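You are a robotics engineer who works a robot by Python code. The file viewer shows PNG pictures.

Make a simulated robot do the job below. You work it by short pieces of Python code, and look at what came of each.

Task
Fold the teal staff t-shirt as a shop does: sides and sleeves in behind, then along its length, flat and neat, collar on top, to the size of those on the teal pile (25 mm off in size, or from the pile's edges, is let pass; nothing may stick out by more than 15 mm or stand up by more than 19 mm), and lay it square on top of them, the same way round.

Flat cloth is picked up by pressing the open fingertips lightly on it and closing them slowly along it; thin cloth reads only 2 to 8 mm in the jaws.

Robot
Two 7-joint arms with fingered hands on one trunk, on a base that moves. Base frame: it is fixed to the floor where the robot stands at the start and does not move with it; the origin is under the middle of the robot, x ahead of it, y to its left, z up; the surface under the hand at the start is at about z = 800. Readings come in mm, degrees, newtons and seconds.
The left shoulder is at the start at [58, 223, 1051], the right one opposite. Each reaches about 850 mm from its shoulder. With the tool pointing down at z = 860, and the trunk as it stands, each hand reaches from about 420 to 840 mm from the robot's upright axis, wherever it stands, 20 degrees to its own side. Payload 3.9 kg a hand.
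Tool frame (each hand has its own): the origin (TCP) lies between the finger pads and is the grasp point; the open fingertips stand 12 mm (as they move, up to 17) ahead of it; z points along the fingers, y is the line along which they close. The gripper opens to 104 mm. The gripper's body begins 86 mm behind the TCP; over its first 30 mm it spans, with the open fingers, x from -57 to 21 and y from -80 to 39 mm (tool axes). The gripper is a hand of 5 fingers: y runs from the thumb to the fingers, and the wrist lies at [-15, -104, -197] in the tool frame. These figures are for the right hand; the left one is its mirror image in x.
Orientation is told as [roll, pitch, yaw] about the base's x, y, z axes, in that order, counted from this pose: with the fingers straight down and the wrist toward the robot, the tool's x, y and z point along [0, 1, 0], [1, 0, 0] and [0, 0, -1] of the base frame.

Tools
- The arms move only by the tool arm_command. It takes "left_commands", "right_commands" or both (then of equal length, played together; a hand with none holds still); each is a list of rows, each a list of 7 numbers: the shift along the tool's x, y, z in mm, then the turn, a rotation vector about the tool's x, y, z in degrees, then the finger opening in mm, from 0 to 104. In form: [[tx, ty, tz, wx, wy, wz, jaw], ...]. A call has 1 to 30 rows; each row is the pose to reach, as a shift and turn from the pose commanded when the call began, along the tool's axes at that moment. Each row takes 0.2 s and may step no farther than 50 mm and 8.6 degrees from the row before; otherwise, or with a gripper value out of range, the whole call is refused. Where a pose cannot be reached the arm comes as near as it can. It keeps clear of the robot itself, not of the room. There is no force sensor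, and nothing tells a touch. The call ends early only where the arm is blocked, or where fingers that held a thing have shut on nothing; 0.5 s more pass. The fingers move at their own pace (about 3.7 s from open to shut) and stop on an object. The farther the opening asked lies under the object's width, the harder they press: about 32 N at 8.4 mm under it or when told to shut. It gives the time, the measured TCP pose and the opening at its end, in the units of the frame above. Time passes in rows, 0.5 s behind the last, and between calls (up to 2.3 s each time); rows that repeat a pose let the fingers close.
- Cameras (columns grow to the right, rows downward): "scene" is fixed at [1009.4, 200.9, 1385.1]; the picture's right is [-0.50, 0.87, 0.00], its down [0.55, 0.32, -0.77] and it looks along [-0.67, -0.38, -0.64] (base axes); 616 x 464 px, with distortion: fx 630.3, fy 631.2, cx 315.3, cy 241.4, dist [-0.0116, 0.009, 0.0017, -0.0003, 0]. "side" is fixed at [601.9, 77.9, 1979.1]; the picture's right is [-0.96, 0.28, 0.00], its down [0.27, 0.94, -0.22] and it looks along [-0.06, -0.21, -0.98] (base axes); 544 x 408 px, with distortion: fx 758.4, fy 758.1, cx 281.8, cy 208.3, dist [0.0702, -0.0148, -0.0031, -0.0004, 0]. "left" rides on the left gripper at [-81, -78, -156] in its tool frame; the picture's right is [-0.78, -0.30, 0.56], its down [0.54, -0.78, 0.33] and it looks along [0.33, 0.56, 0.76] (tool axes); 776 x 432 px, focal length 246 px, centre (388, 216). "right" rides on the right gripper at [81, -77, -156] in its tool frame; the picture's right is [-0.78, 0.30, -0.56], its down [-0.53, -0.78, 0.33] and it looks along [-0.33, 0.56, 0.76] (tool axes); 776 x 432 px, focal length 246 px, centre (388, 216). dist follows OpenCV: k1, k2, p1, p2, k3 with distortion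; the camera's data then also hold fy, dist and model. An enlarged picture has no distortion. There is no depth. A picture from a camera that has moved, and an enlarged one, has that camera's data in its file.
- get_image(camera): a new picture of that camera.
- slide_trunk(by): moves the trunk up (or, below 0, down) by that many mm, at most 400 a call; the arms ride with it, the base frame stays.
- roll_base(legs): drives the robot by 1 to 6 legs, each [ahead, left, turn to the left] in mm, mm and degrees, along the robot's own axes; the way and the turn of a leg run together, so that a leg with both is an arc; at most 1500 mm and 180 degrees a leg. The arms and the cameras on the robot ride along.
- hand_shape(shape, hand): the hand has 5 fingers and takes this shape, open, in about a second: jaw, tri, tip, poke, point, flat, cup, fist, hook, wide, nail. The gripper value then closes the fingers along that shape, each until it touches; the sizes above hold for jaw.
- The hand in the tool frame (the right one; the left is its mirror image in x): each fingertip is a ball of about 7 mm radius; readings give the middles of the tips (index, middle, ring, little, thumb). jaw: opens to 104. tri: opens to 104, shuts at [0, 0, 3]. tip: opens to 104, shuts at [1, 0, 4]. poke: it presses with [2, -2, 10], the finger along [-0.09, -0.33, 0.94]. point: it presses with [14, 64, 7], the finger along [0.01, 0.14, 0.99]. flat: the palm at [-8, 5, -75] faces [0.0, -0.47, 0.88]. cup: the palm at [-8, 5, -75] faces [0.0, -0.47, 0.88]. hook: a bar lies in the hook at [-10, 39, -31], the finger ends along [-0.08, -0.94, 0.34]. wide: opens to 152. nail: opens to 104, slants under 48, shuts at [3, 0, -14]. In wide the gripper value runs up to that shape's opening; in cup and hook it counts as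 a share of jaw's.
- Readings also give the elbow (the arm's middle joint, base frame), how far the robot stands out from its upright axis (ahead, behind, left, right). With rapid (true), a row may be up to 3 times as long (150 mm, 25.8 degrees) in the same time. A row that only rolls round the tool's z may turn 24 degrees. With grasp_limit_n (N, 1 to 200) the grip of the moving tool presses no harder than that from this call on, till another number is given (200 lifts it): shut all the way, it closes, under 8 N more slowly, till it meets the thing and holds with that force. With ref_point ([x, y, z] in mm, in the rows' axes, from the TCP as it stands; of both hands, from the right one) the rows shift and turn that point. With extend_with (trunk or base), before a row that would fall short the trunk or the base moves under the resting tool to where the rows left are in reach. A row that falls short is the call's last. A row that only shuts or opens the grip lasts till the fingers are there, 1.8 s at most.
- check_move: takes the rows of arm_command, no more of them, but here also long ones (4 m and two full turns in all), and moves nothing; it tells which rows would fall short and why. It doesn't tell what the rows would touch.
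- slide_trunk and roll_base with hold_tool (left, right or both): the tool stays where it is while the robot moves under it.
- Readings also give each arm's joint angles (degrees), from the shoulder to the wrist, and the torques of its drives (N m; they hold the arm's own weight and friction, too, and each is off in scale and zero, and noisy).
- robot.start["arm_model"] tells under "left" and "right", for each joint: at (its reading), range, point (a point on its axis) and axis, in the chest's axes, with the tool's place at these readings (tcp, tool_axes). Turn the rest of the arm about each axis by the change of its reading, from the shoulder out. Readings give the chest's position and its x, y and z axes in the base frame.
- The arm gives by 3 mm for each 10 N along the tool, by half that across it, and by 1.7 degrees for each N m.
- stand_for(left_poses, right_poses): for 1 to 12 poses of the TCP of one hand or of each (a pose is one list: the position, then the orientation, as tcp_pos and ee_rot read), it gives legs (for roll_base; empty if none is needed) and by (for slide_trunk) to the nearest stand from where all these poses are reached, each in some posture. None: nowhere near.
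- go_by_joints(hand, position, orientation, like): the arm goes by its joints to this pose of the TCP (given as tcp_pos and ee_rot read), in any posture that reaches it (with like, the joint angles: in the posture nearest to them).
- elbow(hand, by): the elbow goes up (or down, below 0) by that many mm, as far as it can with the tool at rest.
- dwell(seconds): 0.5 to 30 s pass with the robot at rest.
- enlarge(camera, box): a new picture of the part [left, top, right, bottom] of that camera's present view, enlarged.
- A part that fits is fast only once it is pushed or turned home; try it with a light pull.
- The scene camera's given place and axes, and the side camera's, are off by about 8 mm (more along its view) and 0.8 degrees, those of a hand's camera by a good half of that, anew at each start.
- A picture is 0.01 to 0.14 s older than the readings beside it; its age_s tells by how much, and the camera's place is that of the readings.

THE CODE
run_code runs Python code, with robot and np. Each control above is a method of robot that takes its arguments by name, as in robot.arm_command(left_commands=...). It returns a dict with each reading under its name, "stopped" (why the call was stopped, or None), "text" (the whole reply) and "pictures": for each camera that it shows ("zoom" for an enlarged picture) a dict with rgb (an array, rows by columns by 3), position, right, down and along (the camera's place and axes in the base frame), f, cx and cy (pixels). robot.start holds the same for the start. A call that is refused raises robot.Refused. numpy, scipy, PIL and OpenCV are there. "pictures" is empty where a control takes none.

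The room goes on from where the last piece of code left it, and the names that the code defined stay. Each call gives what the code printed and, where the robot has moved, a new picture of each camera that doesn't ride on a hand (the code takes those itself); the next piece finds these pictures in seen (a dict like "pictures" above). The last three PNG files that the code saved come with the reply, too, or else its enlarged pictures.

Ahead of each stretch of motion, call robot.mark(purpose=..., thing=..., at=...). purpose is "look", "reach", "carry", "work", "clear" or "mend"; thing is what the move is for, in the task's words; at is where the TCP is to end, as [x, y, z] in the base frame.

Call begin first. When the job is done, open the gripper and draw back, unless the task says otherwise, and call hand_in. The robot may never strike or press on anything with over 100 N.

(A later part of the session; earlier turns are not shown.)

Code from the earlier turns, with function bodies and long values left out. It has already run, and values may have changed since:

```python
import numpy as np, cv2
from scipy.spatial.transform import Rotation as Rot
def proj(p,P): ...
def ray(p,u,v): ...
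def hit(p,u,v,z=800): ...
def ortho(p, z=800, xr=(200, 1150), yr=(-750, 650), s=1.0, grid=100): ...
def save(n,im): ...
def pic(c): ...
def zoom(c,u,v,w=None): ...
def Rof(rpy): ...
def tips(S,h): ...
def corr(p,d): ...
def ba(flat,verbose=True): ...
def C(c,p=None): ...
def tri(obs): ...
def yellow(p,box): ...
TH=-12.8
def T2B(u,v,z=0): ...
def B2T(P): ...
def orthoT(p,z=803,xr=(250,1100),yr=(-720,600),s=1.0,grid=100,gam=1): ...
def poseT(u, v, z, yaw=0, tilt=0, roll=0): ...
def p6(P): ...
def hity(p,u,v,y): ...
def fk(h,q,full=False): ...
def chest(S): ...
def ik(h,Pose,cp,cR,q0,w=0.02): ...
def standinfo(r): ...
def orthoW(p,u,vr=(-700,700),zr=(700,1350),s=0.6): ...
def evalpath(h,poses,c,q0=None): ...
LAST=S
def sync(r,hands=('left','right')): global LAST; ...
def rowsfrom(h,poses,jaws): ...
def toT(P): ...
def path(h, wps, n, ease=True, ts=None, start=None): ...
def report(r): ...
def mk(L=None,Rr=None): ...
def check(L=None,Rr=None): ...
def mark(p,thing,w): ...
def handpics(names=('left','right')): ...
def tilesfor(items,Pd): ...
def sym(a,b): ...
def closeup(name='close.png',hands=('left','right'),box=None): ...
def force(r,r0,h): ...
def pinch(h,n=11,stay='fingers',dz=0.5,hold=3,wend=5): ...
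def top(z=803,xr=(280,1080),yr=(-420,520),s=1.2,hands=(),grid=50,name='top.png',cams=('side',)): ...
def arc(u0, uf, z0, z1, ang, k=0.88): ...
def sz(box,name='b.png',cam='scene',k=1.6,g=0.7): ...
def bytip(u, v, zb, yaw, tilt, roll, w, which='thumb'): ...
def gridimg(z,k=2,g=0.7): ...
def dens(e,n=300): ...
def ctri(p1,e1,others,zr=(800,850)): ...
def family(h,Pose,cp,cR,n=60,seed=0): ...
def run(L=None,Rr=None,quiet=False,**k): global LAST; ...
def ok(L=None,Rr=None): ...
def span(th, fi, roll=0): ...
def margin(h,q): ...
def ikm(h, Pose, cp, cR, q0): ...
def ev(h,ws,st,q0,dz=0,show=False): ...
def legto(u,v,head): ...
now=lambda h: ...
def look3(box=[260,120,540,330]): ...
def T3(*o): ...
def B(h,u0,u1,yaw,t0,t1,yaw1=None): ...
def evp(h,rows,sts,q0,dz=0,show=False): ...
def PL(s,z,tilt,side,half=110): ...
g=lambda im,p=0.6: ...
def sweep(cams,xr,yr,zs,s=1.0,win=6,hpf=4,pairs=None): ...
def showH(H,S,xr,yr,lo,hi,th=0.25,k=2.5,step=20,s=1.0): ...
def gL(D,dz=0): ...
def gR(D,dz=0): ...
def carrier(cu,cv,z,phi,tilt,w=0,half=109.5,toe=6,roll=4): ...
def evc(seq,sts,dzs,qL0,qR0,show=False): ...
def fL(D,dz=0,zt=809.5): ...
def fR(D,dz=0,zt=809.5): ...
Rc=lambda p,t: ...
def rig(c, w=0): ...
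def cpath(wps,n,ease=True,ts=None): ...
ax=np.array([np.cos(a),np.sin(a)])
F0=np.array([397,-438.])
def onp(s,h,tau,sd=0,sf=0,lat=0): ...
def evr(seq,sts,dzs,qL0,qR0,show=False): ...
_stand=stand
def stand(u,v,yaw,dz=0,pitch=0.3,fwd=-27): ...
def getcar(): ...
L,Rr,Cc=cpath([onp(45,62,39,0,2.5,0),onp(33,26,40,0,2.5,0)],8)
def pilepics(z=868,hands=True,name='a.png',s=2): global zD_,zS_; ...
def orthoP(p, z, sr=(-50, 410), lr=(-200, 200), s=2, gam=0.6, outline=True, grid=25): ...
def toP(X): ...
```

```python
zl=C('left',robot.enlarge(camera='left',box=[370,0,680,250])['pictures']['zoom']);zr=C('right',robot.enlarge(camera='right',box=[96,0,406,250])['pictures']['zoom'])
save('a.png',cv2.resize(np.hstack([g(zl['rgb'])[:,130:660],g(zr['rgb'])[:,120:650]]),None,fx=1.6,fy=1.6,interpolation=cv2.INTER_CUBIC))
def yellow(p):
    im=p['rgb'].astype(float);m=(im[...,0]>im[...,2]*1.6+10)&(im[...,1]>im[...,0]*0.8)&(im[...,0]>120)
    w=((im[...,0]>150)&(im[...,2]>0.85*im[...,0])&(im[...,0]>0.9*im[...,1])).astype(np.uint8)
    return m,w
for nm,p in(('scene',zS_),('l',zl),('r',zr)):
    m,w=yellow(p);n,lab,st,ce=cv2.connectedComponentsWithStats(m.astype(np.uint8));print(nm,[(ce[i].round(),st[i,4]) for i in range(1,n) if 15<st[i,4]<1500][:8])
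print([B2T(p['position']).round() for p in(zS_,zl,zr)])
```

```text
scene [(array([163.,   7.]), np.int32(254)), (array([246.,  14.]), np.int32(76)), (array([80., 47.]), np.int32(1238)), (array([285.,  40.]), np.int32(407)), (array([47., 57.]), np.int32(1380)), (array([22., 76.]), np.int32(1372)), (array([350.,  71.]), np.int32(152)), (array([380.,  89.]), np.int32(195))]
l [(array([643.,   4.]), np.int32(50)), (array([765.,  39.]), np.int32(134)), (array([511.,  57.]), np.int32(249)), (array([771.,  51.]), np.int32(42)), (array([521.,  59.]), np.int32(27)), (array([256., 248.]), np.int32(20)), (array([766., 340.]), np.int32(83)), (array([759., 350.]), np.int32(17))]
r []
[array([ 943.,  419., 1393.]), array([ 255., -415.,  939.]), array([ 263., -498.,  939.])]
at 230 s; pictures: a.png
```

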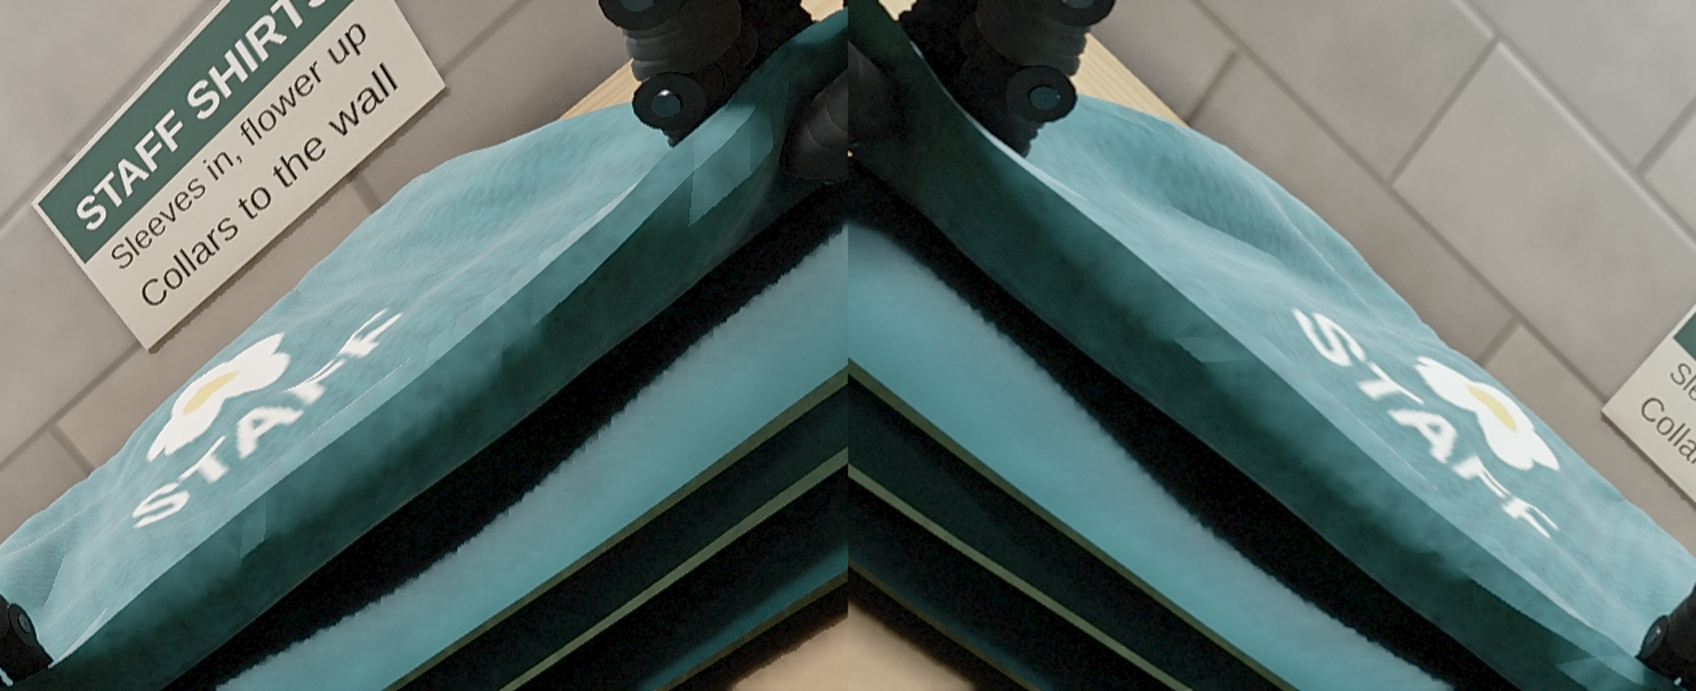

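```python
def fromP(s,l,z): p=F0+ax*s+l*np.array([-ax[1],ax[0]]);return T2B(p[0],p[1],z)
def pxS(s,l,z=868): return tuple(proj(zS_,fromP(s,l,z)))
La=lambda x,y:(x/1.6+130,y/1.6);Ra=lambda x,y:((x-848)/1.6+120,y/1.6)
for nm,a_,b_,c_ in[('flower',(177,-31),(210,393),(1493,405)),('S bottom',(102,40),(143,524),(1345,361)),('F top',(124,-73),(400,312),(1557,528))]:
    X,e=T3((zS_,pxS(*a_),1),(zl,La(*b_),1),(zr,Ra(*c_),1));print(nm,toP(X),e)
# silhouettes: height of the ray where it passes s=100,175,250
def sil(p,uv):
    o=toP(B2T(p['position']));q=toP(B2T(p['position']+100*ray(p,*uv)));d=q-o
    return [(o+d*(s-o[0])/d[0]).round() for s in(100,175,250)]
for xy in[(0,545),(100,465),(200,365),(300,280),(370,215),(430,170),(500,145),(560,120),(630,103)]: print('L',sil(zl,La(*xy)))
for xy in[(1080,97),(1180,125),(1225,147),(1290,215),(1380,300),(1450,360),(1580,455),(1690,555)]: print('R',sil(zr,Ra(*xy)))
o=toP(B2T(zS_['position']))
for s_,l_2 in[(183,-186),(125,-174),(75,-157)]:
    d=np.array([s_,l_2,19])-o;print('scene',[(o+d*(z-o[2])/d[2]).round() for z in(19,27,35,43)])
```

```text
flower [192.9  -4.5  37. ] 0.6
S bottom [111.3  44.8  26. ] 19.6
F top [130.5 -61.4  26. ] 2.7
L [array([100.,  96.,  59.]), array([175., 114.,  49.]), array([250., 132.,  39.])]
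L [array([100.,  51.,  58.]), array([175.,  54.,  47.]), array([250.,  58.,  37.])]
L [array([100.,   6.,  61.]), array([175.,  -5.,  52.]), array([250., -16.,  42.])]
L [array([100., -33.,  60.]), array([175., -56.,  51.]), array([250., -79.,  41.])]
L [array([100., -59.,  61.]), array([175., -90.,  52.]), array([ 250., -122.,   43.])]
L [array([100., -79.,  60.]), array([ 175., -116.,   50.]), array([ 250., -154.,   41.])]
L [array([100., -97.,  52.]), array([ 175., -141.,   40.]), array([ 250., -184.,   28.])]
L [array([ 100., -113.,   46.]), array([ 175., -162.,   32.]), array([ 250., -210.,   18.])]
L [array([ 100., -130.,   37.]), array([ 175., -183.,   20.]), array([ 250., -237.,    3.])]
R [array([100., 127.,  36.]), array([175., 180.,  20.]), array([250., 233.,   3.])]
R [array([100., 103.,  50.]), array([175., 148.,  38.]), array([250., 194.,  25.])]
R [array([100.,  90.,  54.]), array([175., 132.,  43.]), array([250., 173.,  32.])]
R [array([100.,  66.,  53.]), array([175., 100.,  41.]), array([250., 134.,  29.])]
R [array([100.,  31.,  52.]), array([175.,  55.,  40.]), array([250.,  78.,  28.])]
R [array([100.,   4.,  53.]), array([175.,  19.,  41.]), array([250.,  33.,  29.])]
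R [array([100., -48.,  59.]), array([175., -49.,  49.]), array([250., -51.,  39.])]
R [array([ 100., -101.,   60.]), array([ 175., -119.,   50.]), array([ 250., -137.,   40.])]
scene [array([ 183., -186.,   19.]), array([ 190., -171.,   27.]), array([ 197., -156.,   35.]), array([ 204., -142.,   43.])]
scene [array([ 125., -174.,   19.]), array([ 133., -159.,   27.]), array([ 141., -145.,   35.]), array([ 149., -130.,   43.])]
scene [array([  75., -157.,   19.]), array([  84., -143.,   27.]), array([  92., -128.,   35.]), array([ 101., -114.,   43.])]
at 230 s; pictures: none, as the robot has not moved
```

```python
qLn=np.array(LAST['left_joint angles']);qRn=np.array(LAST['right_joint angles'])
qLm=[110,10,-100,100,85,-85,140];qRm=[90,25,-70,60,90,-85,-35]
def lay(uc): return [[uc,-235,1185,90,5,0,0],[uc,-215,1120,90,0,0,0],[uc,-120,1020,90,-8,0,0],[uc,0,905,90,-15,0,0],[uc,103,825,90,-21,0,0]]
for uc,ub in[(620,130),(620,180),(660,170)]:
  for vb,hd in[(-330,10),(-280,10),(-330,20),(-280,20),(-380,25),(-320,30)]:
    print(uc,(ub,vb,hd),evr(lay(uc),[(ub,vb,hd)]*5,[195]*5,qLm,qRm))
```

```text
620 (130, -330, 10) L 0/J2:17 0/J7:19 0/J7:15 0/J3:25 0/J3:25 | R 0/J4:19 0/J4:9 35/J2:5 106/J2:1 188/J2:1
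620 (130, -280, 10) L 0/J2:10 0/J2:15 0/J7:11 0/J7:22 0/J3:25 | R 0/J6:25 0/J6:28 18/J4:5 82/J2:1 159/J2:1
620 (130, -330, 20) L 0/J2:10 0/J2:16 0/J7:22 0/J3:24 0/J3:25 | R 0/J6:28 0/J6:32 10/J4:5 79/J2:5 157/J2:1
620 (130, -280, 20) L 0/J2:2 0/J2:8 0/J7:19 0/J3:24 0/J3:25 | R 0/J6:26 0/J6:30 0/J4:26 56/J4:5 129/J2:1
620 (130, -380, 25) L 0/J2:13 0/J2:19 0/J3:25 0/J3:25 0/J3:26 | R 0/J6:31 0/J6:34 16/J4:5 90/J4:5 172/J2:1
620 (130, -320, 30) L 0/J2:1 0/J2:7 0/J2:23 0/J3:25 0/J3:25 | R 0/J6:30 0/J6:33 0/J6:38 48/J4:5 125/J4:5
620 (180, -330, 10) L 0/J2:18 0/J7:15 0/J7:7 0/J7:24 0/J3:25 | R 0/J6:30 0/J2:32 7/J2:3 81/J2:1 167/J2:1
620 (180, -280, 10) L 0/J2:11 0/J2:13 0/J7:4 0/J7:18 0/J3:26 | R 0/J6:28 0/J6:31 0/J2:19 56/J2:1 136/J2:1
620 (180, -330, 20) L 0/J2:13 0/J2:17 0/J7:14 0/J3:24 0/J3:25 | R 0/J6:32 0/J6:35 0/J2:27 54/J2:2 135/J2:1
620 (180, -280, 20) L 0/J2:5 0/J2:10 0/J7:11 0/J7:21 0/J3:25 | R 0/J6:30 0/J6:33 0/J2:37 30/J2:5 106/J2:1
620 (180, -380, 25) L 0/J2:16 0/J2:22 0/J7:23 0/J3:24 0/J3:25 | R 0/J6:34 0/J6:37 0/J2:24 66/J2:3 150/J2:1
620 (180, -320, 30) L 0/J2:5 0/J2:10 0/J7:20 0/J3:24 0/J3:25 | R 0/J6:33 0/J6:36 0/J6:41 24/J4:5 102/J2:5
660 (170, -330, 10) L 0/J2:17 0/J7:19 0/J7:15 0/J3:25 0/J3:25 | R 0/J4:19 0/J4:9 35/J2:5 106/J2:1 188/J2:1
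660 (170, -280, 10) L 0/J2:10 0/J2:15 0/J7:11 0/J7:22 0/J3:25 | R 0/J6:25 0/J6:28 18/J4:5 82/J2:1 159/J2:1
660 (170, -330, 20) L 0/J2:10 0/J2:16 0/J7:22 0/J3:24 0/J3:25 | R 0/J6:28 0/J6:32 10/J4:5 79/J2:4 157/J2:1
660 (170, -280, 20) L 0/J2:2 0/J2:8 0/J7:19 0/J3:24 0/J3:25 | R 0/J6:26 0/J6:30 0/J4:26 56/J4:5 129/J2:1
660 (170, -380, 25) L 0/J2:13 0/J2:19 0/J3:25 0/J3:25 0/J3:26 | R 0/J6:31 0/J6:34 16/J4:5 90/J4:5 172/J2:1
660 (170, -320, 30) L 0/J2:1 0/J2:7 0/J2:23 0/J3:25 0/J3:25 | R 0/J6:30 0/J6:33 0/J6:38 48/J4:5 125/J4:5
at 230 s; pictures: none, as the robot has not moved
```

```python
def rng(h,fn,st,q0,dz,vs):
    return ''.join('#' if (lambda t:float(t.split('/')[0])<1.5 and float(t.split(':')[1])>=7)(evp(h,[fn(v)],[st],q0,dz)) else '.' for v in vs)
vs=list(range(-40,341,40));print(vs)
for ub,hd in[(180,15),(180,25),(170,35),(130,25)]:
    for z,t in[(1150,0),(1000,-10),(830,-21)]:
        print((ub,hd),z,'L',rng('left',lambda v:rig([620,v,z,90,t,0,0])[0],(ub,0,hd),qLm,195,vs),'R',rng('right',lambda v:rig([620,v,z,90,t,0,0])[1],(ub,0,hd),qRm,195,vs))
vs=list(range(-320,321,40));print(vs)
for dz in(195,100):
  for ub,hd in[(195,0),(195,10),(195,20)]:
    for z in(1000,812):
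        print(dz,(ub,hd),z,'L',rng('left',lambda v:[512,v,z,-90,0,0],(ub,0,hd),[90,30,-70,90,90,-80,-40],dz,vs),'R',rng('right',lambda v:[728,v,z,90,0,0],(ub,0,hd),qRm,dz,vs))
```

```text
[-40, 0, 40, 80, 120, 160, 200, 240, 280, 320]
(180, 15) 1150 L ..######## R ########..
(180, 15) 1000 L ......#### R #######...
(180, 15) 830 L ########## R ####......
(180, 25) 1150 L ...####### R #########.
(180, 25) 1000 L ...####### R ########..
(180, 25) 830 L ########## R ######....
(170, 35) 1150 L ....###### R ##########
(170, 35) 1000 L ...####### R ##########
(170, 35) 830 L ..######## R #######...
(130, 25) 1150 L ...####### R #######...
(130, 25) 1000 L ..######## R #######...
(130, 25) 830 L .######### R ####......
[-320, -280, -240, -200, -160, -120, -80, -40, 0, 40, 80, 120, 160, 200, 240, 280, 320]
195 (195, 0) 1000 L .################ R #############....
195 (195, 0) 812 L .################ R ###########......
195 (195, 10) 1000 L ..############### R ###############..
195 (195, 10) 812 L ...############## R #############....
195 (195, 20) 1000 L ....############# R #################
195 (195, 20) 812 L ....############# R ###############..
100 (195, 0) 1000 L .################ R #############....
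100 (195, 0) 812 L .################ R #############....
100 (195, 10) 1000 L ...############## R ###############..
100 (195, 10) 812 L ..############### R ###############..
100 (195, 20) 1000 L ....############# R #################
100 (195, 20) 812 L ....############# R ################.
at 230 s; pictures: none, as the robot has not moved
```

```python
stQ=(64.5,-372.9,-1.5);stM=(168,-345,32)
def carry_to(c,st0,st1):
    # carrier pose at stand st0 that becomes c after riding to st1
    d=Rot.from_euler('z',st0[2]-st1[2],degrees=True).as_matrix()[:2,:2]@(np.array(c[:2])-st1[:2]);return [st0[0]+d[0],st0[1]+d[1],c[2],c[3]+st0[2]-st1[2],*c[4:]]
cM=[620,-215,1215,90,8,2.5,0];cQ=carry_to(cM,stQ,stM);print(np.round(cQ))
seq=[onp(110,130,33,1,1.5),onp(185,260,24,2,0.5),[585,-425,1200,15,16,2.5,0],[545,-465,1215,38,12,2.5,0],cQ]
print(evr(seq,[stQ]*5,[195]*5,qLn,qRn,show=True))
seq2=[cM,[620,-222,1160,90,4,2.5,0],[620,-185,1110,90,0,2,0],[620,-110,1040,90,-6,1,0],[620,-50,985,90,-10,1,0]]
print(evr(seq2,[stM]*5,[195]*5,qLm,qRm))
seq3=[[620,-50,985,90,-10,1,0],[620,20,915,90,-15,0,0],[620,110,825,90,-21,0,0],[620,140,825,90,-15,0,0]]
for vb in(-150,-120,-90): print(vb,evr(seq3,[(168,vb,32)]*4,[195]*4,qLm,qRm))
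```

```text
[ 513. -514. 1215.   56.    8.    2.    0.]
    [ 494. -315.  978.   -2.   33.    3.] [ 31.  27. -66. 128. -27. -91.  65.] elbow [244. -23. 997.] wrist [ 352. -305. 1069.]
    [ 568. -306. 1107.   -1.   24.    2.] [  56.   24.  -53.  121.    9. -101.   57.] elbow [ 345.  -41. 1089.] wrist [ 441. -294. 1219.]
    [ 556. -319. 1198.    7.   16.    1.] [106.  27. -87. 113.  54. -98.  90.] elbow [ 375.  -26. 1333.] wrist [ 446. -320. 1326.]
    [ 477. -378. 1212.   31.   12.    0.] [ 138.    3. -111.  105.   93.  -92.  123.] elbow [ 306. -158. 1491.] wrist [ 383. -417. 1348.]
    [ 421. -453. 1212.   49.    8.   -0.] [ 144.  -16. -112.   88.  116.  -98.  135.] elbow [ 268. -262. 1498.] wrist [ 350. -512. 1355.]
    [ 518. -534.  980.   17.   32.   -5.] [  72.   57. -106.  129.  -14.  -60.   94.] elbow [ 247. -864. 1188.] wrist [ 382. -578. 1072.]
    [ 594. -525. 1111.   16.   23.   -3.] [ 97.  51. -98. 118.  35. -55.  70.] elbow [ 284. -844. 1275.] wrist [ 474. -567. 1224.]
    [ 614. -531. 1202.   24.   16.   -2.] [105.  48. -90. 103.  71. -56.  38.] elbow [ 288. -833. 1313.] wrist [ 517. -585. 1331.]
    [ 613. -552. 1218.   47.   12.   -1.] [ 99.  48. -78.  89. 100. -60.  -7.] elbow [ 293. -833. 1291.] wrist [ 552. -633. 1354.]
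    [ 605. -575. 1218.   65.    8.   -1.] [ 96.  45. -72.  75. 113. -75. -34.] elbow [ 309. -818. 1285.] wrist [ 579. -663. 1360.]
L 0/J4:16 0/J6:14 0/J6:17 0/J6:23 0/J2:7 | R 0/J4:15 0/J4:26 0/J4:41 0/J6:55 0/J6:40
L 0/J2:7 0/J2:8 0/J2:15 0/J3:27 0/J3:25 | R 0/J6:33 0/J6:35 0/J6:38 0/J6:41 0/J4:19
-150 L 0/J2:13 0/J7:22 0/J3:33 0/J3:31 | R 0/J6:42 0/J6:45 21/J4:5 25/J4:5
-120 L 0/J2:8 0/J7:20 0/J7:31 0/J7:31 | R 0/J6:42 0/J6:45 8/J4:5 12/J4:5
-90 L 0/J2:4 0/J7:18 0/J7:28 0/J7:28 | R 0/J6:42 0/J6:45 0/J4:21 0/J4:11
at 230 s; pictures: none, as the robot has not moved
```

```python
seq2=[[620,-215,1215,90,8,2.5,0],[620,-222,1160,90,4,2.5,0],[620,-185,1110,90,0,2,0],[620,-110,1040,90,-6,1,0],[620,-60,995,90,-10,1,0]]
seq3=[[620,-60,995,90,-10,1,0],[620,20,915,90,-15,0,0],[620,110,825,90,-21,0,0],[620,135,825,90,-15,0,0]]
for ub,hd in[(190,25),(190,30),(205,27)]:
    for vb in(-380,-350): print((ub,vb,hd),evr(seq2,[(ub,vb,hd)]*5,[195]*5,qLm,qRm))
    for vb in(-130,-100): print((ub,vb,hd),evr(seq3,[(ub,vb,hd)]*4,[195]*4,qLm,qRm))
```

```text
(190, -380, 25) L 0/J2:18 0/J2:19 0/J7:22 0/J7:23 0/J3:25 | R 0/J6:35 0/J6:36 0/J6:38 0/J2:26 15/J4:5
(190, -350, 25) L 0/J2:14 0/J2:15 0/J7:20 0/J7:20 0/J3:25 | R 0/J6:34 0/J6:35 0/J6:38 0/J2:33 1/J4:6
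(190, -130, 25) L 0/J7:5 0/J7:12 0/J7:25 0/J7:25 | R 0/J6:40 0/J2:42 19/J4:5 21/J4:5
(190, -100, 25) L 0/J7:4 0/J7:9 0/J7:23 0/J7:24 | R 0/J6:40 0/J6:44 6/J4:5 8/J4:5
(190, -380, 30) L 0/J2:15 0/J2:16 0/J2:23 0/J3:25 0/J3:25 | R 0/J6:35 0/J6:37 0/J6:39 0/J2:35 2/J4:6
(190, -350, 30) L 0/J2:11 0/J2:12 0/J2:19 0/J7:23 0/J3:25 | R 0/J6:34 0/J6:36 0/J6:39 0/J6:41 0/J2:26
(190, -130, 30) L 0/J7:9 0/J7:16 0/J7:27 0/J7:27 | R 0/J6:41 0/J6:45 7/J4:5 8/J4:5
(190, -100, 30) L 0/J2:6 0/J7:13 0/J7:25 0/J7:25 | R 0/J6:42 0/J6:46 0/J4:25 0/J4:22
(205, -380, 27) L 0/J2:18 0/J2:18 0/J7:22 0/J7:23 0/J3:25 | R 0/J6:36 0/J6:37 0/J6:39 0/J2:32 3/J4:6
(205, -350, 27) L 0/J2:14 0/J2:14 0/J7:19 0/J7:19 0/J7:24 | R 0/J6:35 0/J6:37 0/J6:39 0/J2:38 0/J2:23
(205, -130, 27) L 0/J7:4 0/J7:11 0/J7:24 0/J7:25 | R 0/J6:41 0/J6:45 7/J4:5 9/J4:5
(205, -100, 27) L 0/J7:3 0/J7:8 0/J7:23 0/J7:24 | R 0/J6:41 0/J6:45 0/J2:23 0/J2:21
at 230 s; pictures: none, as the robot has not moved
```

```python
stM=(190,-355,30);cM=[620,-205,1215,90,8,2.5,0];cQ=carry_to(cM,stQ,stM);print(np.round(cQ))
L,Rr,Cc=cpath([onp(110,130,33,1,1.5),onp(185,260,24,2,0.5),[585,-425,1200,15,16,2.5,0],[548,-445,1215,38,12,2.5,0],cQ],28)
print(np.abs(np.diff(Cc[:,3])).max())
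if ok(L,Rr):
    mark('mend','folded teal staff t-shirt, flaps swung out',[730,125,825]);r=run(L,Rr,quiet=True);CAR=Cc[-1]
    print(r['left_gripper_width'],r['right_gripper_width'])
    if min(r['left_gripper_width'],r['right_gripper_width'])>2 and not r['stopped']:
        r=robot.roll_base(legs=[legto(*stM)]);sync(r);CAR=getcar();print(CAR.round(1))
    report(r);closeup(box=[130,0,650,432])
```

```text
[ 510. -470. 1215.   58.    8.    2.    0.]
6.473182797896307
every row is in reach
5.8 3.1
[ 622.  -206.7 1215.4   89.8    8.     2.5    0. ]
t 240.6 stopped None base [ 195.7 -355.1] 30.1 chest [82.3, -397.8, 1252.7]
left meas [ 511.4 -206.3 1212.5   82.4    8.    -0.3] cmd [ 511.4 -206.3 1212.5   82.4    8.    -0.3] w 5.6 
   tipbottom [1202.2 1202.4 1205.6 1217.6 1201.8] tq [9.79, 7.4, 6.52, -3.88, -0.24, -1.0, 0.01] q [ 128.   -5.  -97.   97.  102. -115.  145.]
right meas [ 732.5 -207.2 1218.2   98.6    7.9   -0.6] cmd [ 732.5 -207.2 1218.2   98.6    7.9   -0.6] w 3.1 
   tipbottom [1208.9 1209.1 1212.  1224.  1209. ] tq [17.1, -2.52, 6.74, -0.52, 0.46, 0.75, 0.18] q [104.  42. -85.  77. 120. -67. -33.]
at 241 s; pictures: scene, side, close.png
```

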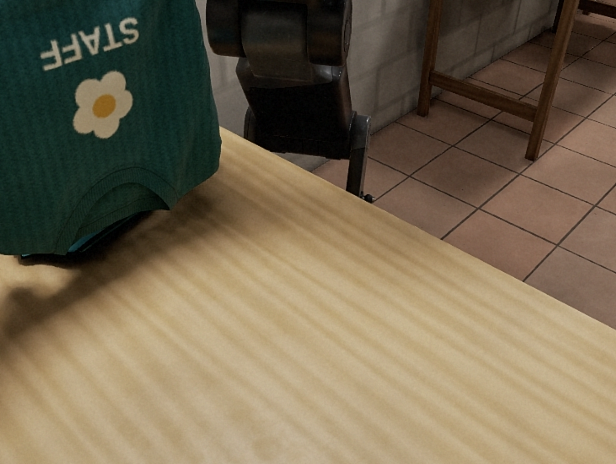

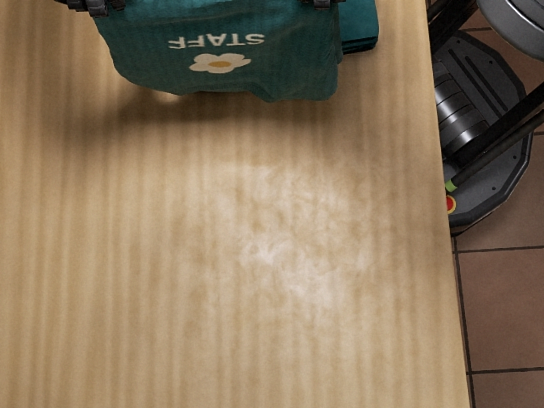

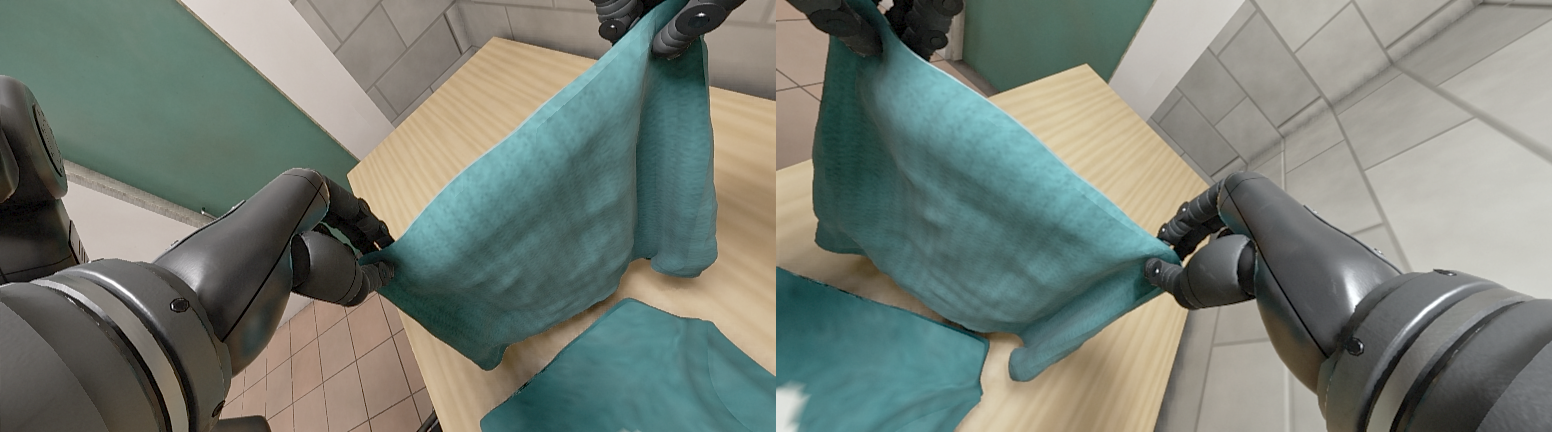

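```python
zc=C('scene',robot.enlarge(camera='scene',box=[0,110,240,290])['pictures']['zoom']);zd=C('side',robot.enlarge(camera='side',box=[90,0,350,130])['pictures']['zoom'])
save('b.png',np.hstack([cv2.resize(g(zd['rgb'],.55),(816,615)),cv2.resize(g(zc['rgb'],.55),(820,615))]))
print(T3((C('scene'),(170,210),1),(C('side'),(268,101),1)),T3((C('scene'),(221,168),1),(C('side'),(335,96),1)))
```

```text
(array([ 565., -202.,  860.]), np.float64(3.0)) (array([ 465., -199.,  882.]), np.float64(0.3))
at 244 s; pictures: b.png
```

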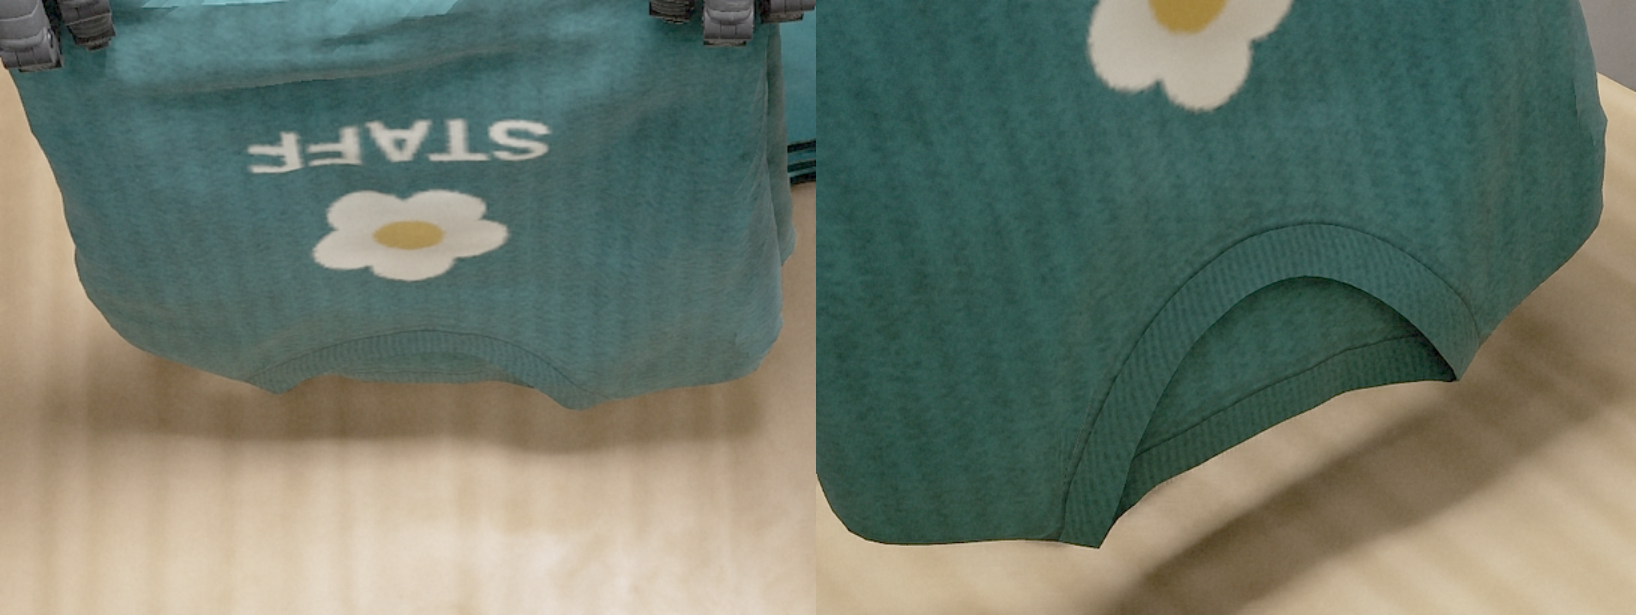

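```python
L,Rr,Cc=cpath([[621,-222,1168,90,4,2.5,0],[621,-198,1143,90,2,2.5,0],[621,-145,1100,90,-2,2,0],[621,-48,985,90,-10,1,0]],18)
if ok(L,Rr):
    r=run(L,Rr);CAR=Cc[-1]
    closeup(box=[130,0,650,432])
```

```text
every row is in reach
t 248.7 stopped None base [ 195.9 -355. ] 30.1 chest [84.5, -394.8, 1252.1]
left meas [510.9 -46.3 982.8  82.9 -10.3  -2.3] cmd [510.7 -48.  984.   82.6 -10.1  -2.4] w 5.6 
   tipbottom [969.9 969.3 973.4 984.5 975. ] tq [12.56, -0.16, 8.35, -1.41, -0.13, -0.73, 0.04] q [ 105.   23. -118.  110.   76.  -84.  142.]
right meas [732.4 -47.3 985.4  98.6 -10.3   2.1] cmd [731.3 -48.  986.   98.7 -10.1   2.2] w 2.5 
   tipbottom [971.6 973.2 977.  987.4 977.8] tq [21.15, -0.71, 3.48, 1.98, 0.37, 0.46, 0.29] q [ 86.  -1. -92.  26. 110. -67. -46.]
at 249 s; pictures: scene, side, close.png
```

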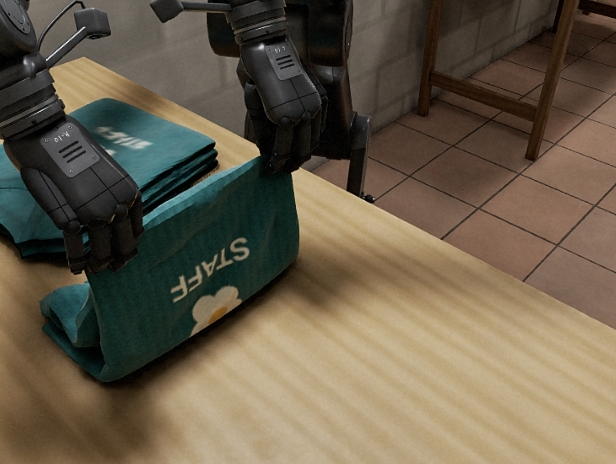

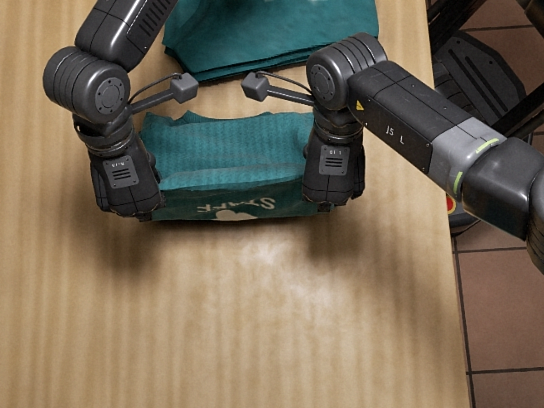

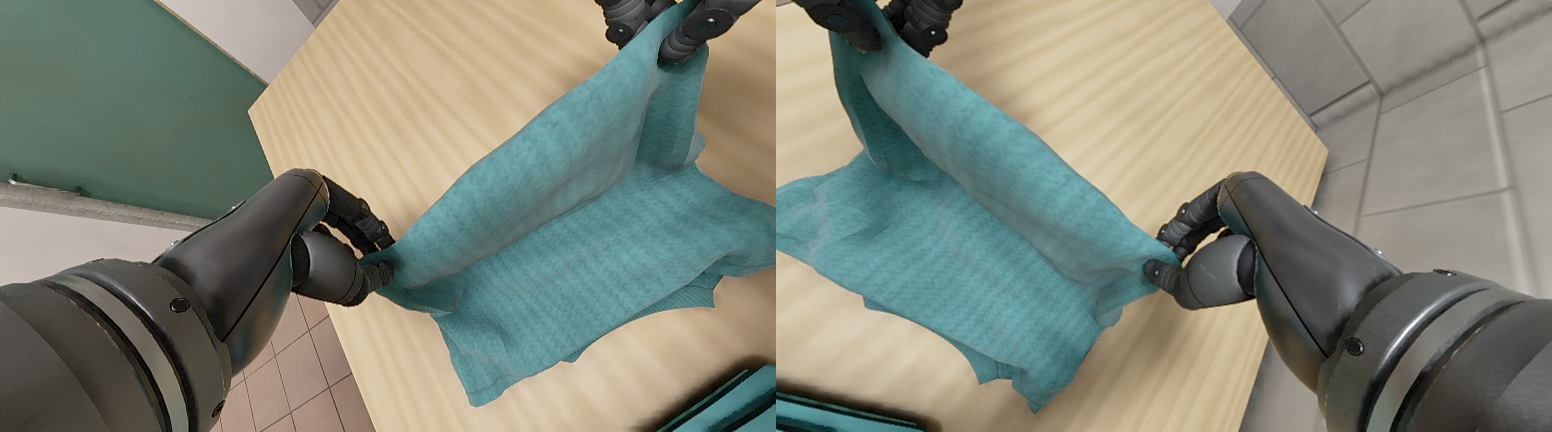

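```python
r=robot.roll_base(legs=[legto(195,-95,30)],hold_tool='both');sync(r);report(r);CAR=getcar();print(CAR.round(1))
L,Rr,Cc=cpath([[621,45,900,90,-16,0.5,0],[621,110,845,90,-20,0,0],[621,135,824,90,-21,0,0]],12)
if ok(L,Rr):
    r=run(L,Rr);CAR=Cc[-1]
    closeup(box=[130,0,650,432]);top(z=820,xr=(400,850),yr=(-300,230),s=2)
```

```text
t 255.1 stopped None base [189.2 -94.8] 29.9 chest [139.9, -143.7, 1253.4]
left meas [510.9 -49.5 983.1  82.5 -10.3  -2.2] cmd [510.9 -49.5 983.1  82.5 -10.3  -2.2] w 5.6 
   tipbottom [970.2 969.7 973.8 984.9 975.3] tq [10.53, 3.19, 8.61, -0.85, -0.02, -0.72, 0.07] q [ 100.  -16. -107.   97.   88.  -94.  165.]
right meas [731.4 -51.1 985.5  98.3 -10.3   2.5] cmd [731.4 -51.1 985.5  98.3 -10.3   2.5] w 2.5 
   tipbottom [971.8 973.2 977.  987.2 978. ] tq [16.55, -0.94, 6.97, 0.4, 0.28, 0.36, 0.26] q [ 89.  50. -98.  87. 108. -60. -37.]
[621.1 -50.3 984.3  89.6 -10.    1.    0. ]
right hand would fall short: row 12 (row 12: the arm is stretched; short by 4.0 mm and 0.0 degrees; the last pose is in reach with the trunk moved by -150.0 mm; with extend_with the robot looks for a place from which the rows are in reach)
at 255 s; pictures: scene, side
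```

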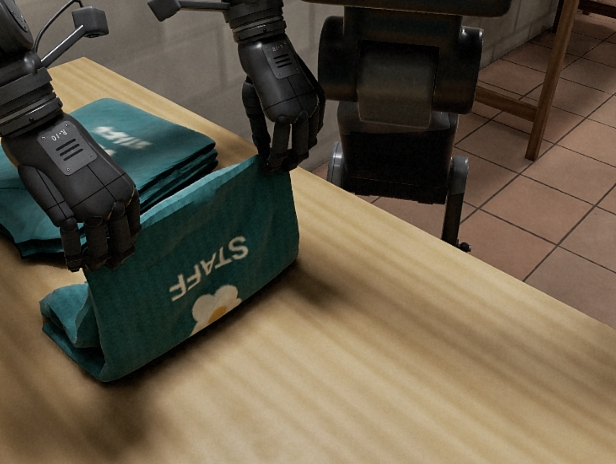

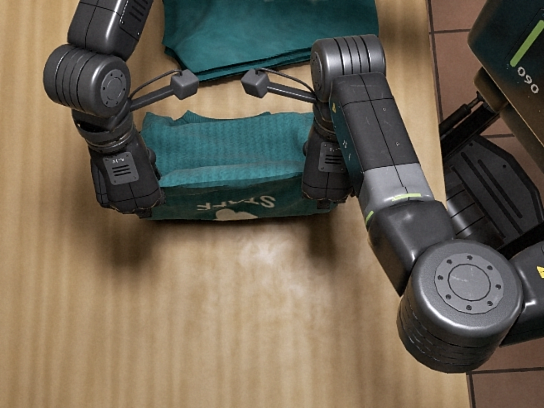

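```python
L,Rr,Cc=cpath([[621,45,900,90,-12,0.5,0],[621,105,848,90,-11,0,0],[621,130,826,90,-9,0,0]],11)
rel=[rig([621,133,826,90,-7,0,0],12),rig([621,137,828,90,-4,0,0],22),rig([621,141,834,90,0,0,0],32),rig([621,142,850,90,2,0,0],38),rig([621,138,875,90,3,0,0],38),rig([621,130,895,90,3,0,0],38)]
L2=np.vstack([L,[p[0] for p in rel]]);R2=np.vstack([Rr,[p[1] for p in rel]])
if ok(L2,R2):
    r=run(L2,R2)
    closeup(box=[130,0,650,432]);top(z=820,xr=(400,850),yr=(-300,230),s=2);sz([0,180,380,464])
```

```text
every row is in reach
t 259.7 stopped None base [189.2 -94.9] 29.9 chest [140.2, -141.3, 1253.4]
left meas [510.1 130.8 894.7  82.7   2.7  -0.9] cmd [510.7 130.  895.   82.8   2.8  -0.8] w 37.3 
   tipbottom [884.7 884.6 888.3 900.9 883.9] tq [11.95, -0.32, 8.18, 0.3, -0.21, -0.9, 0.02] q [  79.    7. -110.  102.   56. -107.  153.]
right meas [731.5 132.  894.9  98.6   2.5   0. ] cmd [731.3 130.  895.   98.6   2.7   0.2] w 34.4 
   tipbottom [885.4 885.4 888.5 900.8 883.6] tq [18.83, -0.29, 5.75, 2.11, 0.34, 0.52, 0.28] q [ 74.  24. -91.  59. 110. -45. -48.]
at 260 s; pictures: scene, side, close.png, top.png, b.png
```

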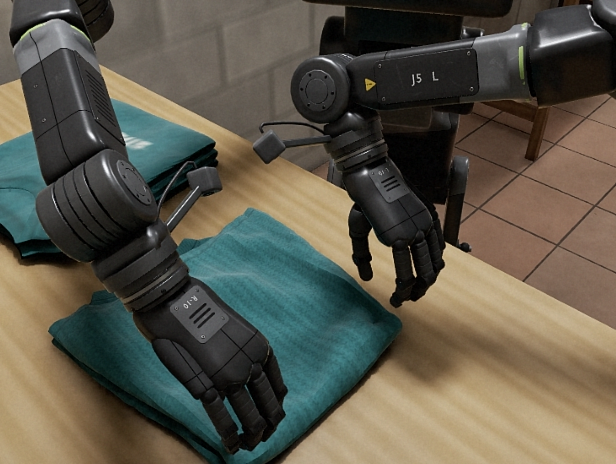

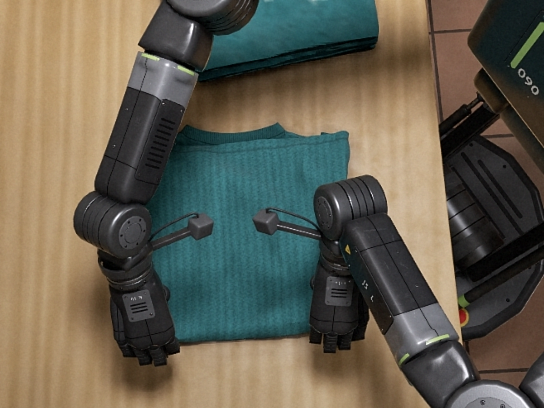

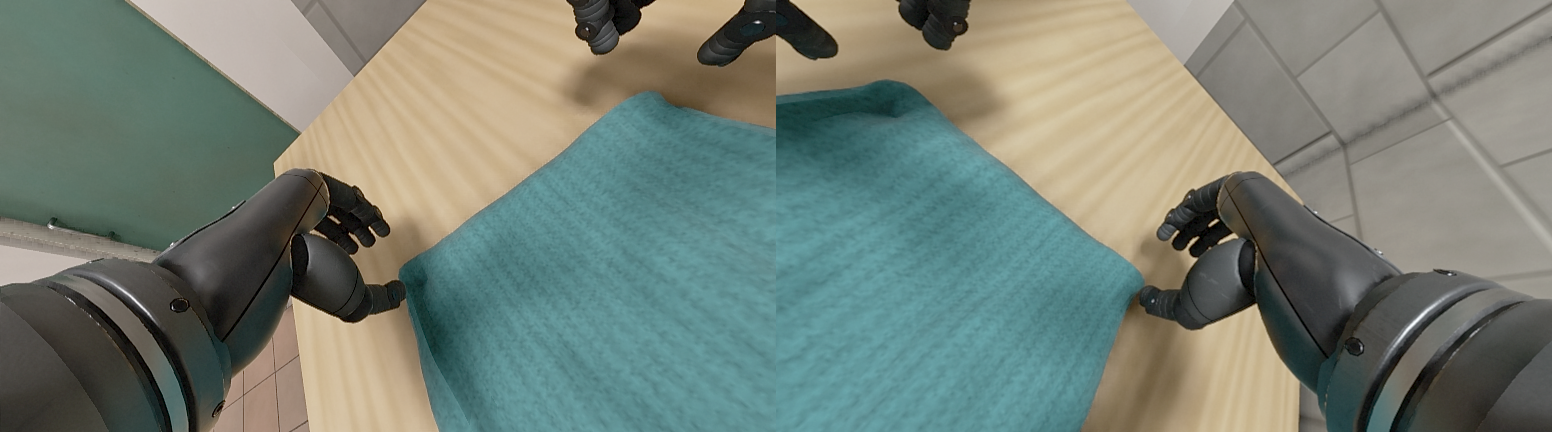

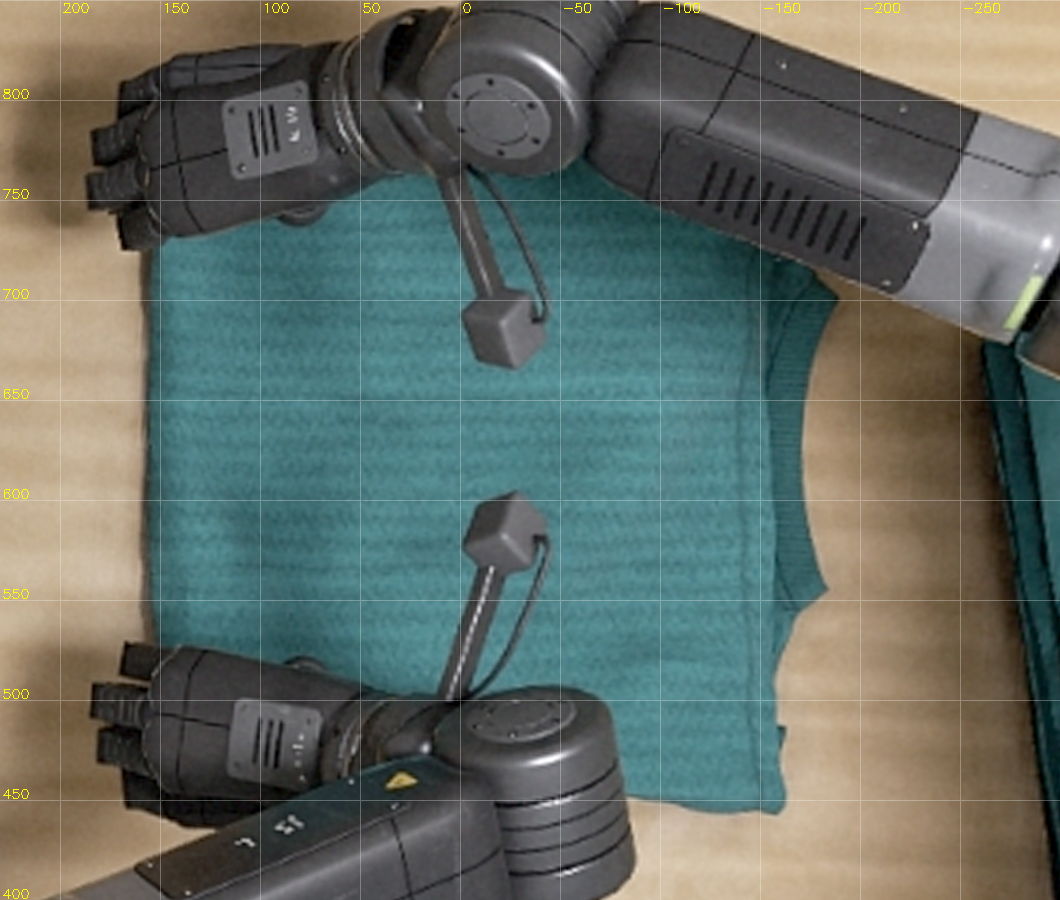

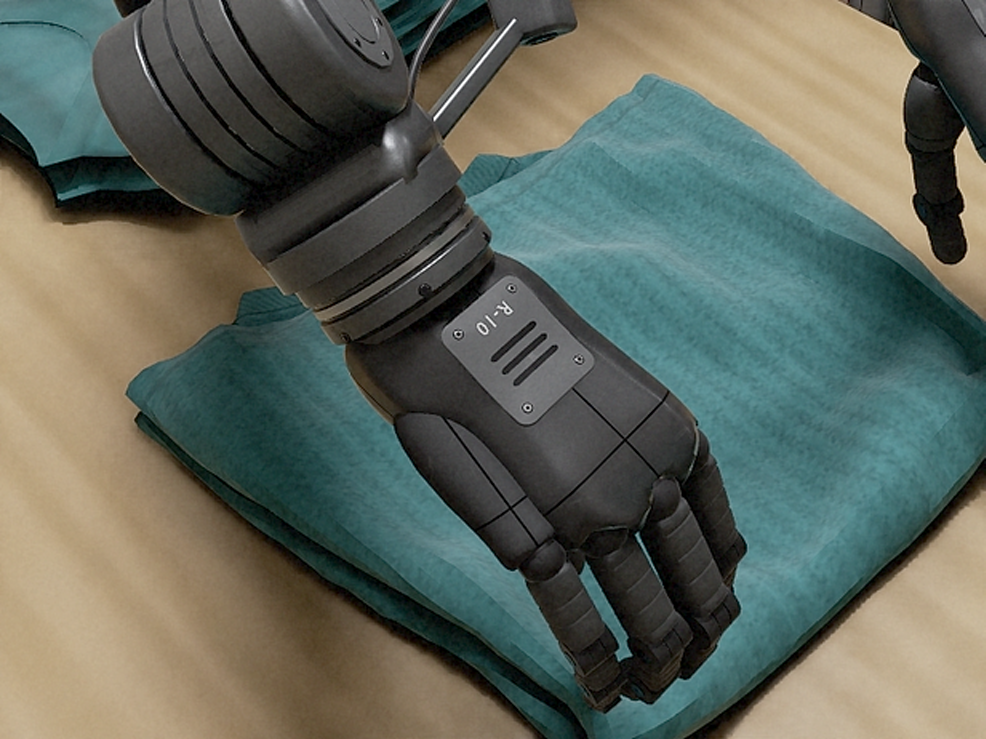

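```python
zc=C('scene',robot.enlarge(camera='scene',box=[20,180,320,405])['pictures']['zoom']);zd=C('side',robot.enlarge(camera='side',box=[130,90,370,220])['pictures']['zoom'])
save('a.png',np.hstack([orthoT(q,z=820,xr=(420,820),yr=(-210,-40),s=2.6,grid=20,gam=0.55) for q in(zc,zd)]))
print('near hem',T3((C('scene'),(250,208),1),(C('side'),(347,131),1)))
def stand(u,v,yaw,dz=0):
    f=np.clip(dz/195,0,1);return _stand(u,v,yaw,dz,9.66-9.4*f,20-47*f)
vs=list(range(-320,321,40));print(vs)
for dz in(195,0):
  for ub,hd in[(180,10),(180,20),(160,15)]:
    for z in(1000,815):
        print(dz,(ub,hd),z,'L',rng('left',lambda v:[475,v,z,-90,0,0],(ub,0,hd),[90,30,-70,90,90,-80,-40],dz,vs),'R',rng('right',lambda v:[762,v,z,90,-10,0],(ub,0,hd),qRm,dz,vs))
```

```text
near hem (array([ 445., -164.,  815.]), np.float64(1.0))
[-320, -280, -240, -200, -160, -120, -80, -40, 0, 40, 80, 120, 160, 200, 240, 280, 320]
195 (180, 10) 1000 L ..############### R #############....
195 (180, 10) 815 L ...############## R ##########.......
195 (180, 20) 1000 L ....############# R ##############...
195 (180, 20) 815 L ....############# R #############....
195 (160, 15) 1000 L ...############## R #############....
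195 (160, 15) 815 L ...############## R ##########.......
0 (180, 10) 1000 L ...############## R ##############...
0 (180, 10) 815 L ...############## R ##############...
0 (180, 20) 1000 L ....############# R ###############..
0 (180, 20) 815 L ....############# R ################.
0 (160, 15) 1000 L ...############## R ##############...
0 (160, 15) 815 L ...############## R ###############..
at 260 s; pictures: a.png
```

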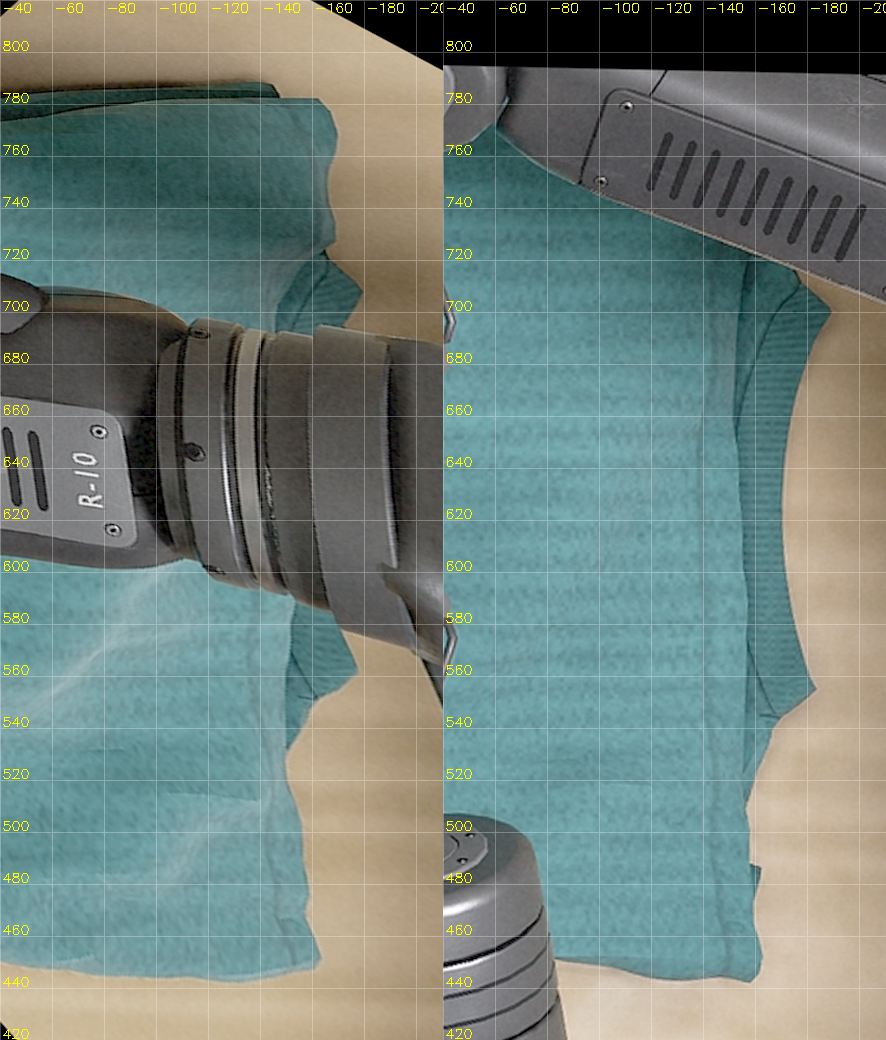

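```python
qLn=np.array(LAST['left_joint angles']);qRn=np.array(LAST['right_joint angles']);stN=(189,-95,30)
Ls=[[510,130,895,83,3,0],[500,60,905,40,0,0],[490,-20,905,0,-5,0],[475,-90,890,-45,-8,0],[463,-148,860,-90,-10,0],[463,-148,820,-90,-10,0],[463,-60,930,-90,-3,0],[463,40,1000,-90,0,0]]
print(evp('left',Ls,[stN]*8,qLn,195,show=True))
print(evp('right',[[755,-152,860,90,10,0],[755,-152,820,90,10,0],[755,-60,930,90,3,0],[755,40,1000,90,0,0]],[stN]*4,qRn,195))
for vb in(200,240): print(vb,evp('left',[[463,340,1000,-90,5,0],[463,440,820,-90,25,0],[463,490,860,-90,0,0]],[(189,vb,30)]*3,[80,20,-60,110,70,-70,-30],195),'|',evp('right',[[755,340,1000,90,0,0],[755,440,820,90,-10,0],[755,470,850,90,5,0]],[(189,vb,30)]*3,qRn,195))
```

```text
[510 130 895  83   3   0] [  90.    1. -121.  100.   68.  -96.  158.] elbow [ 377.  257. 1242.] wrist [ 485.   53. 1044.]
    [500  60 905  40   0   0] [  93.    2. -122.  116.   48.  -85.  136.] elbow [ 375.  262. 1257.] wrist [ 436.   26. 1058.]
    [490 -20 905   0  -5   0] [  93.    1. -121.  117.   42.  -65.  105.] elbow [ 377.  258. 1259.] wrist [ 432.   -5. 1064.]
    [475 -90 890 -45  -8   0] [  88.   -2. -117.  109.   53.  -45.   54.] elbow [ 383.  244. 1229.] wrist [ 451.  -45. 1052.]
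    [ 463 -148  860  -90  -10    0] [  67.   -7. -103.   92.   76.  -56.  -20.] elbow [ 373.  200. 1124.] wrist [ 478. -104. 1023.]
    [ 463 -148  820  -90  -10    0] [ 57.  -6. -99.  87.  69. -60. -26.] elbow [ 347.  191. 1072.] wrist [ 478. -104.  983.]
    [463 -60 930 -90  -3   0] [ 65.  12. -86. 105.  83. -65. -31.] elbow [ 319.  292. 1116.] wrist [ 478.    3. 1087.]
    [ 463   40 1000  -90    0    0] [ 69.  27. -76. 109.  98. -72. -43.] elbow [ 268.  358. 1150.] wrist [ 478.  111. 1153.]
0/J7:14 0/J3:25 0/J2:24 0/J2:21 0/J2:16 0/J2:17 0/J2:35 0/J4:35
0/J5:33 0/J5:30 0/J5:56 0/J3:60
200 0/J4:36 0/J6:32 0/J6:33 | 0/J3:54 0/J4:24 0/J2:35
240 0/J4:35 0/J6:37 0/J6:36 | 0/J3:56 0/J2:39 0/J2:44
at 260 s; pictures: none, as the robot has not moved
```

```python
L=path('left',[[495,10,905,10,-4,0,34],[472,-115,885,-60,-8,0,30],span([462,-135,838],[462,-178,833])],27,ts=[0,.42,.8,1])
Rr=path('right',[[745,-40,900,93,6,0,32],span([757,-178,840],[757,-136,846])],27,ts=[0,.55,1])
print(np.abs(np.diff(L[:,3])).max())
if ok(L,Rr):
    mark('mend','hem corners of the teal staff t-shirt, to open the length fold',L[-1]);r=run(L,Rr)
    zr=robot.enlarge(camera='right',box=[0,120,520,432])['pictures']['zoom'];save('b.png',cv2.resize(g(zr['rgb']),None,fx=1.9,fy=1.9,interpolation=cv2.INTER_CUBIC));closeup(box=[260,150,520,360])
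    top(z=820,xr=(400,850),yr=(-300,230),s=2)
```

```text
8.809371115026426
every row is in reach
Traceback (most recent call last):
  File "code138", line 5, in <module>
    mark('mend','hem corners of the teal staff t-shirt, to open the length fold',L[-1]);r=run(L,Rr)
                                                                                          ~~~^^^^^^
  File "code38", line 4, in run
    r=robot.arm_command(**mk(L,Rr),**k);LAST=r
Refused: row 14 steps farther than a row can; nothing moved
at 260 s; pictures: scene, side
```

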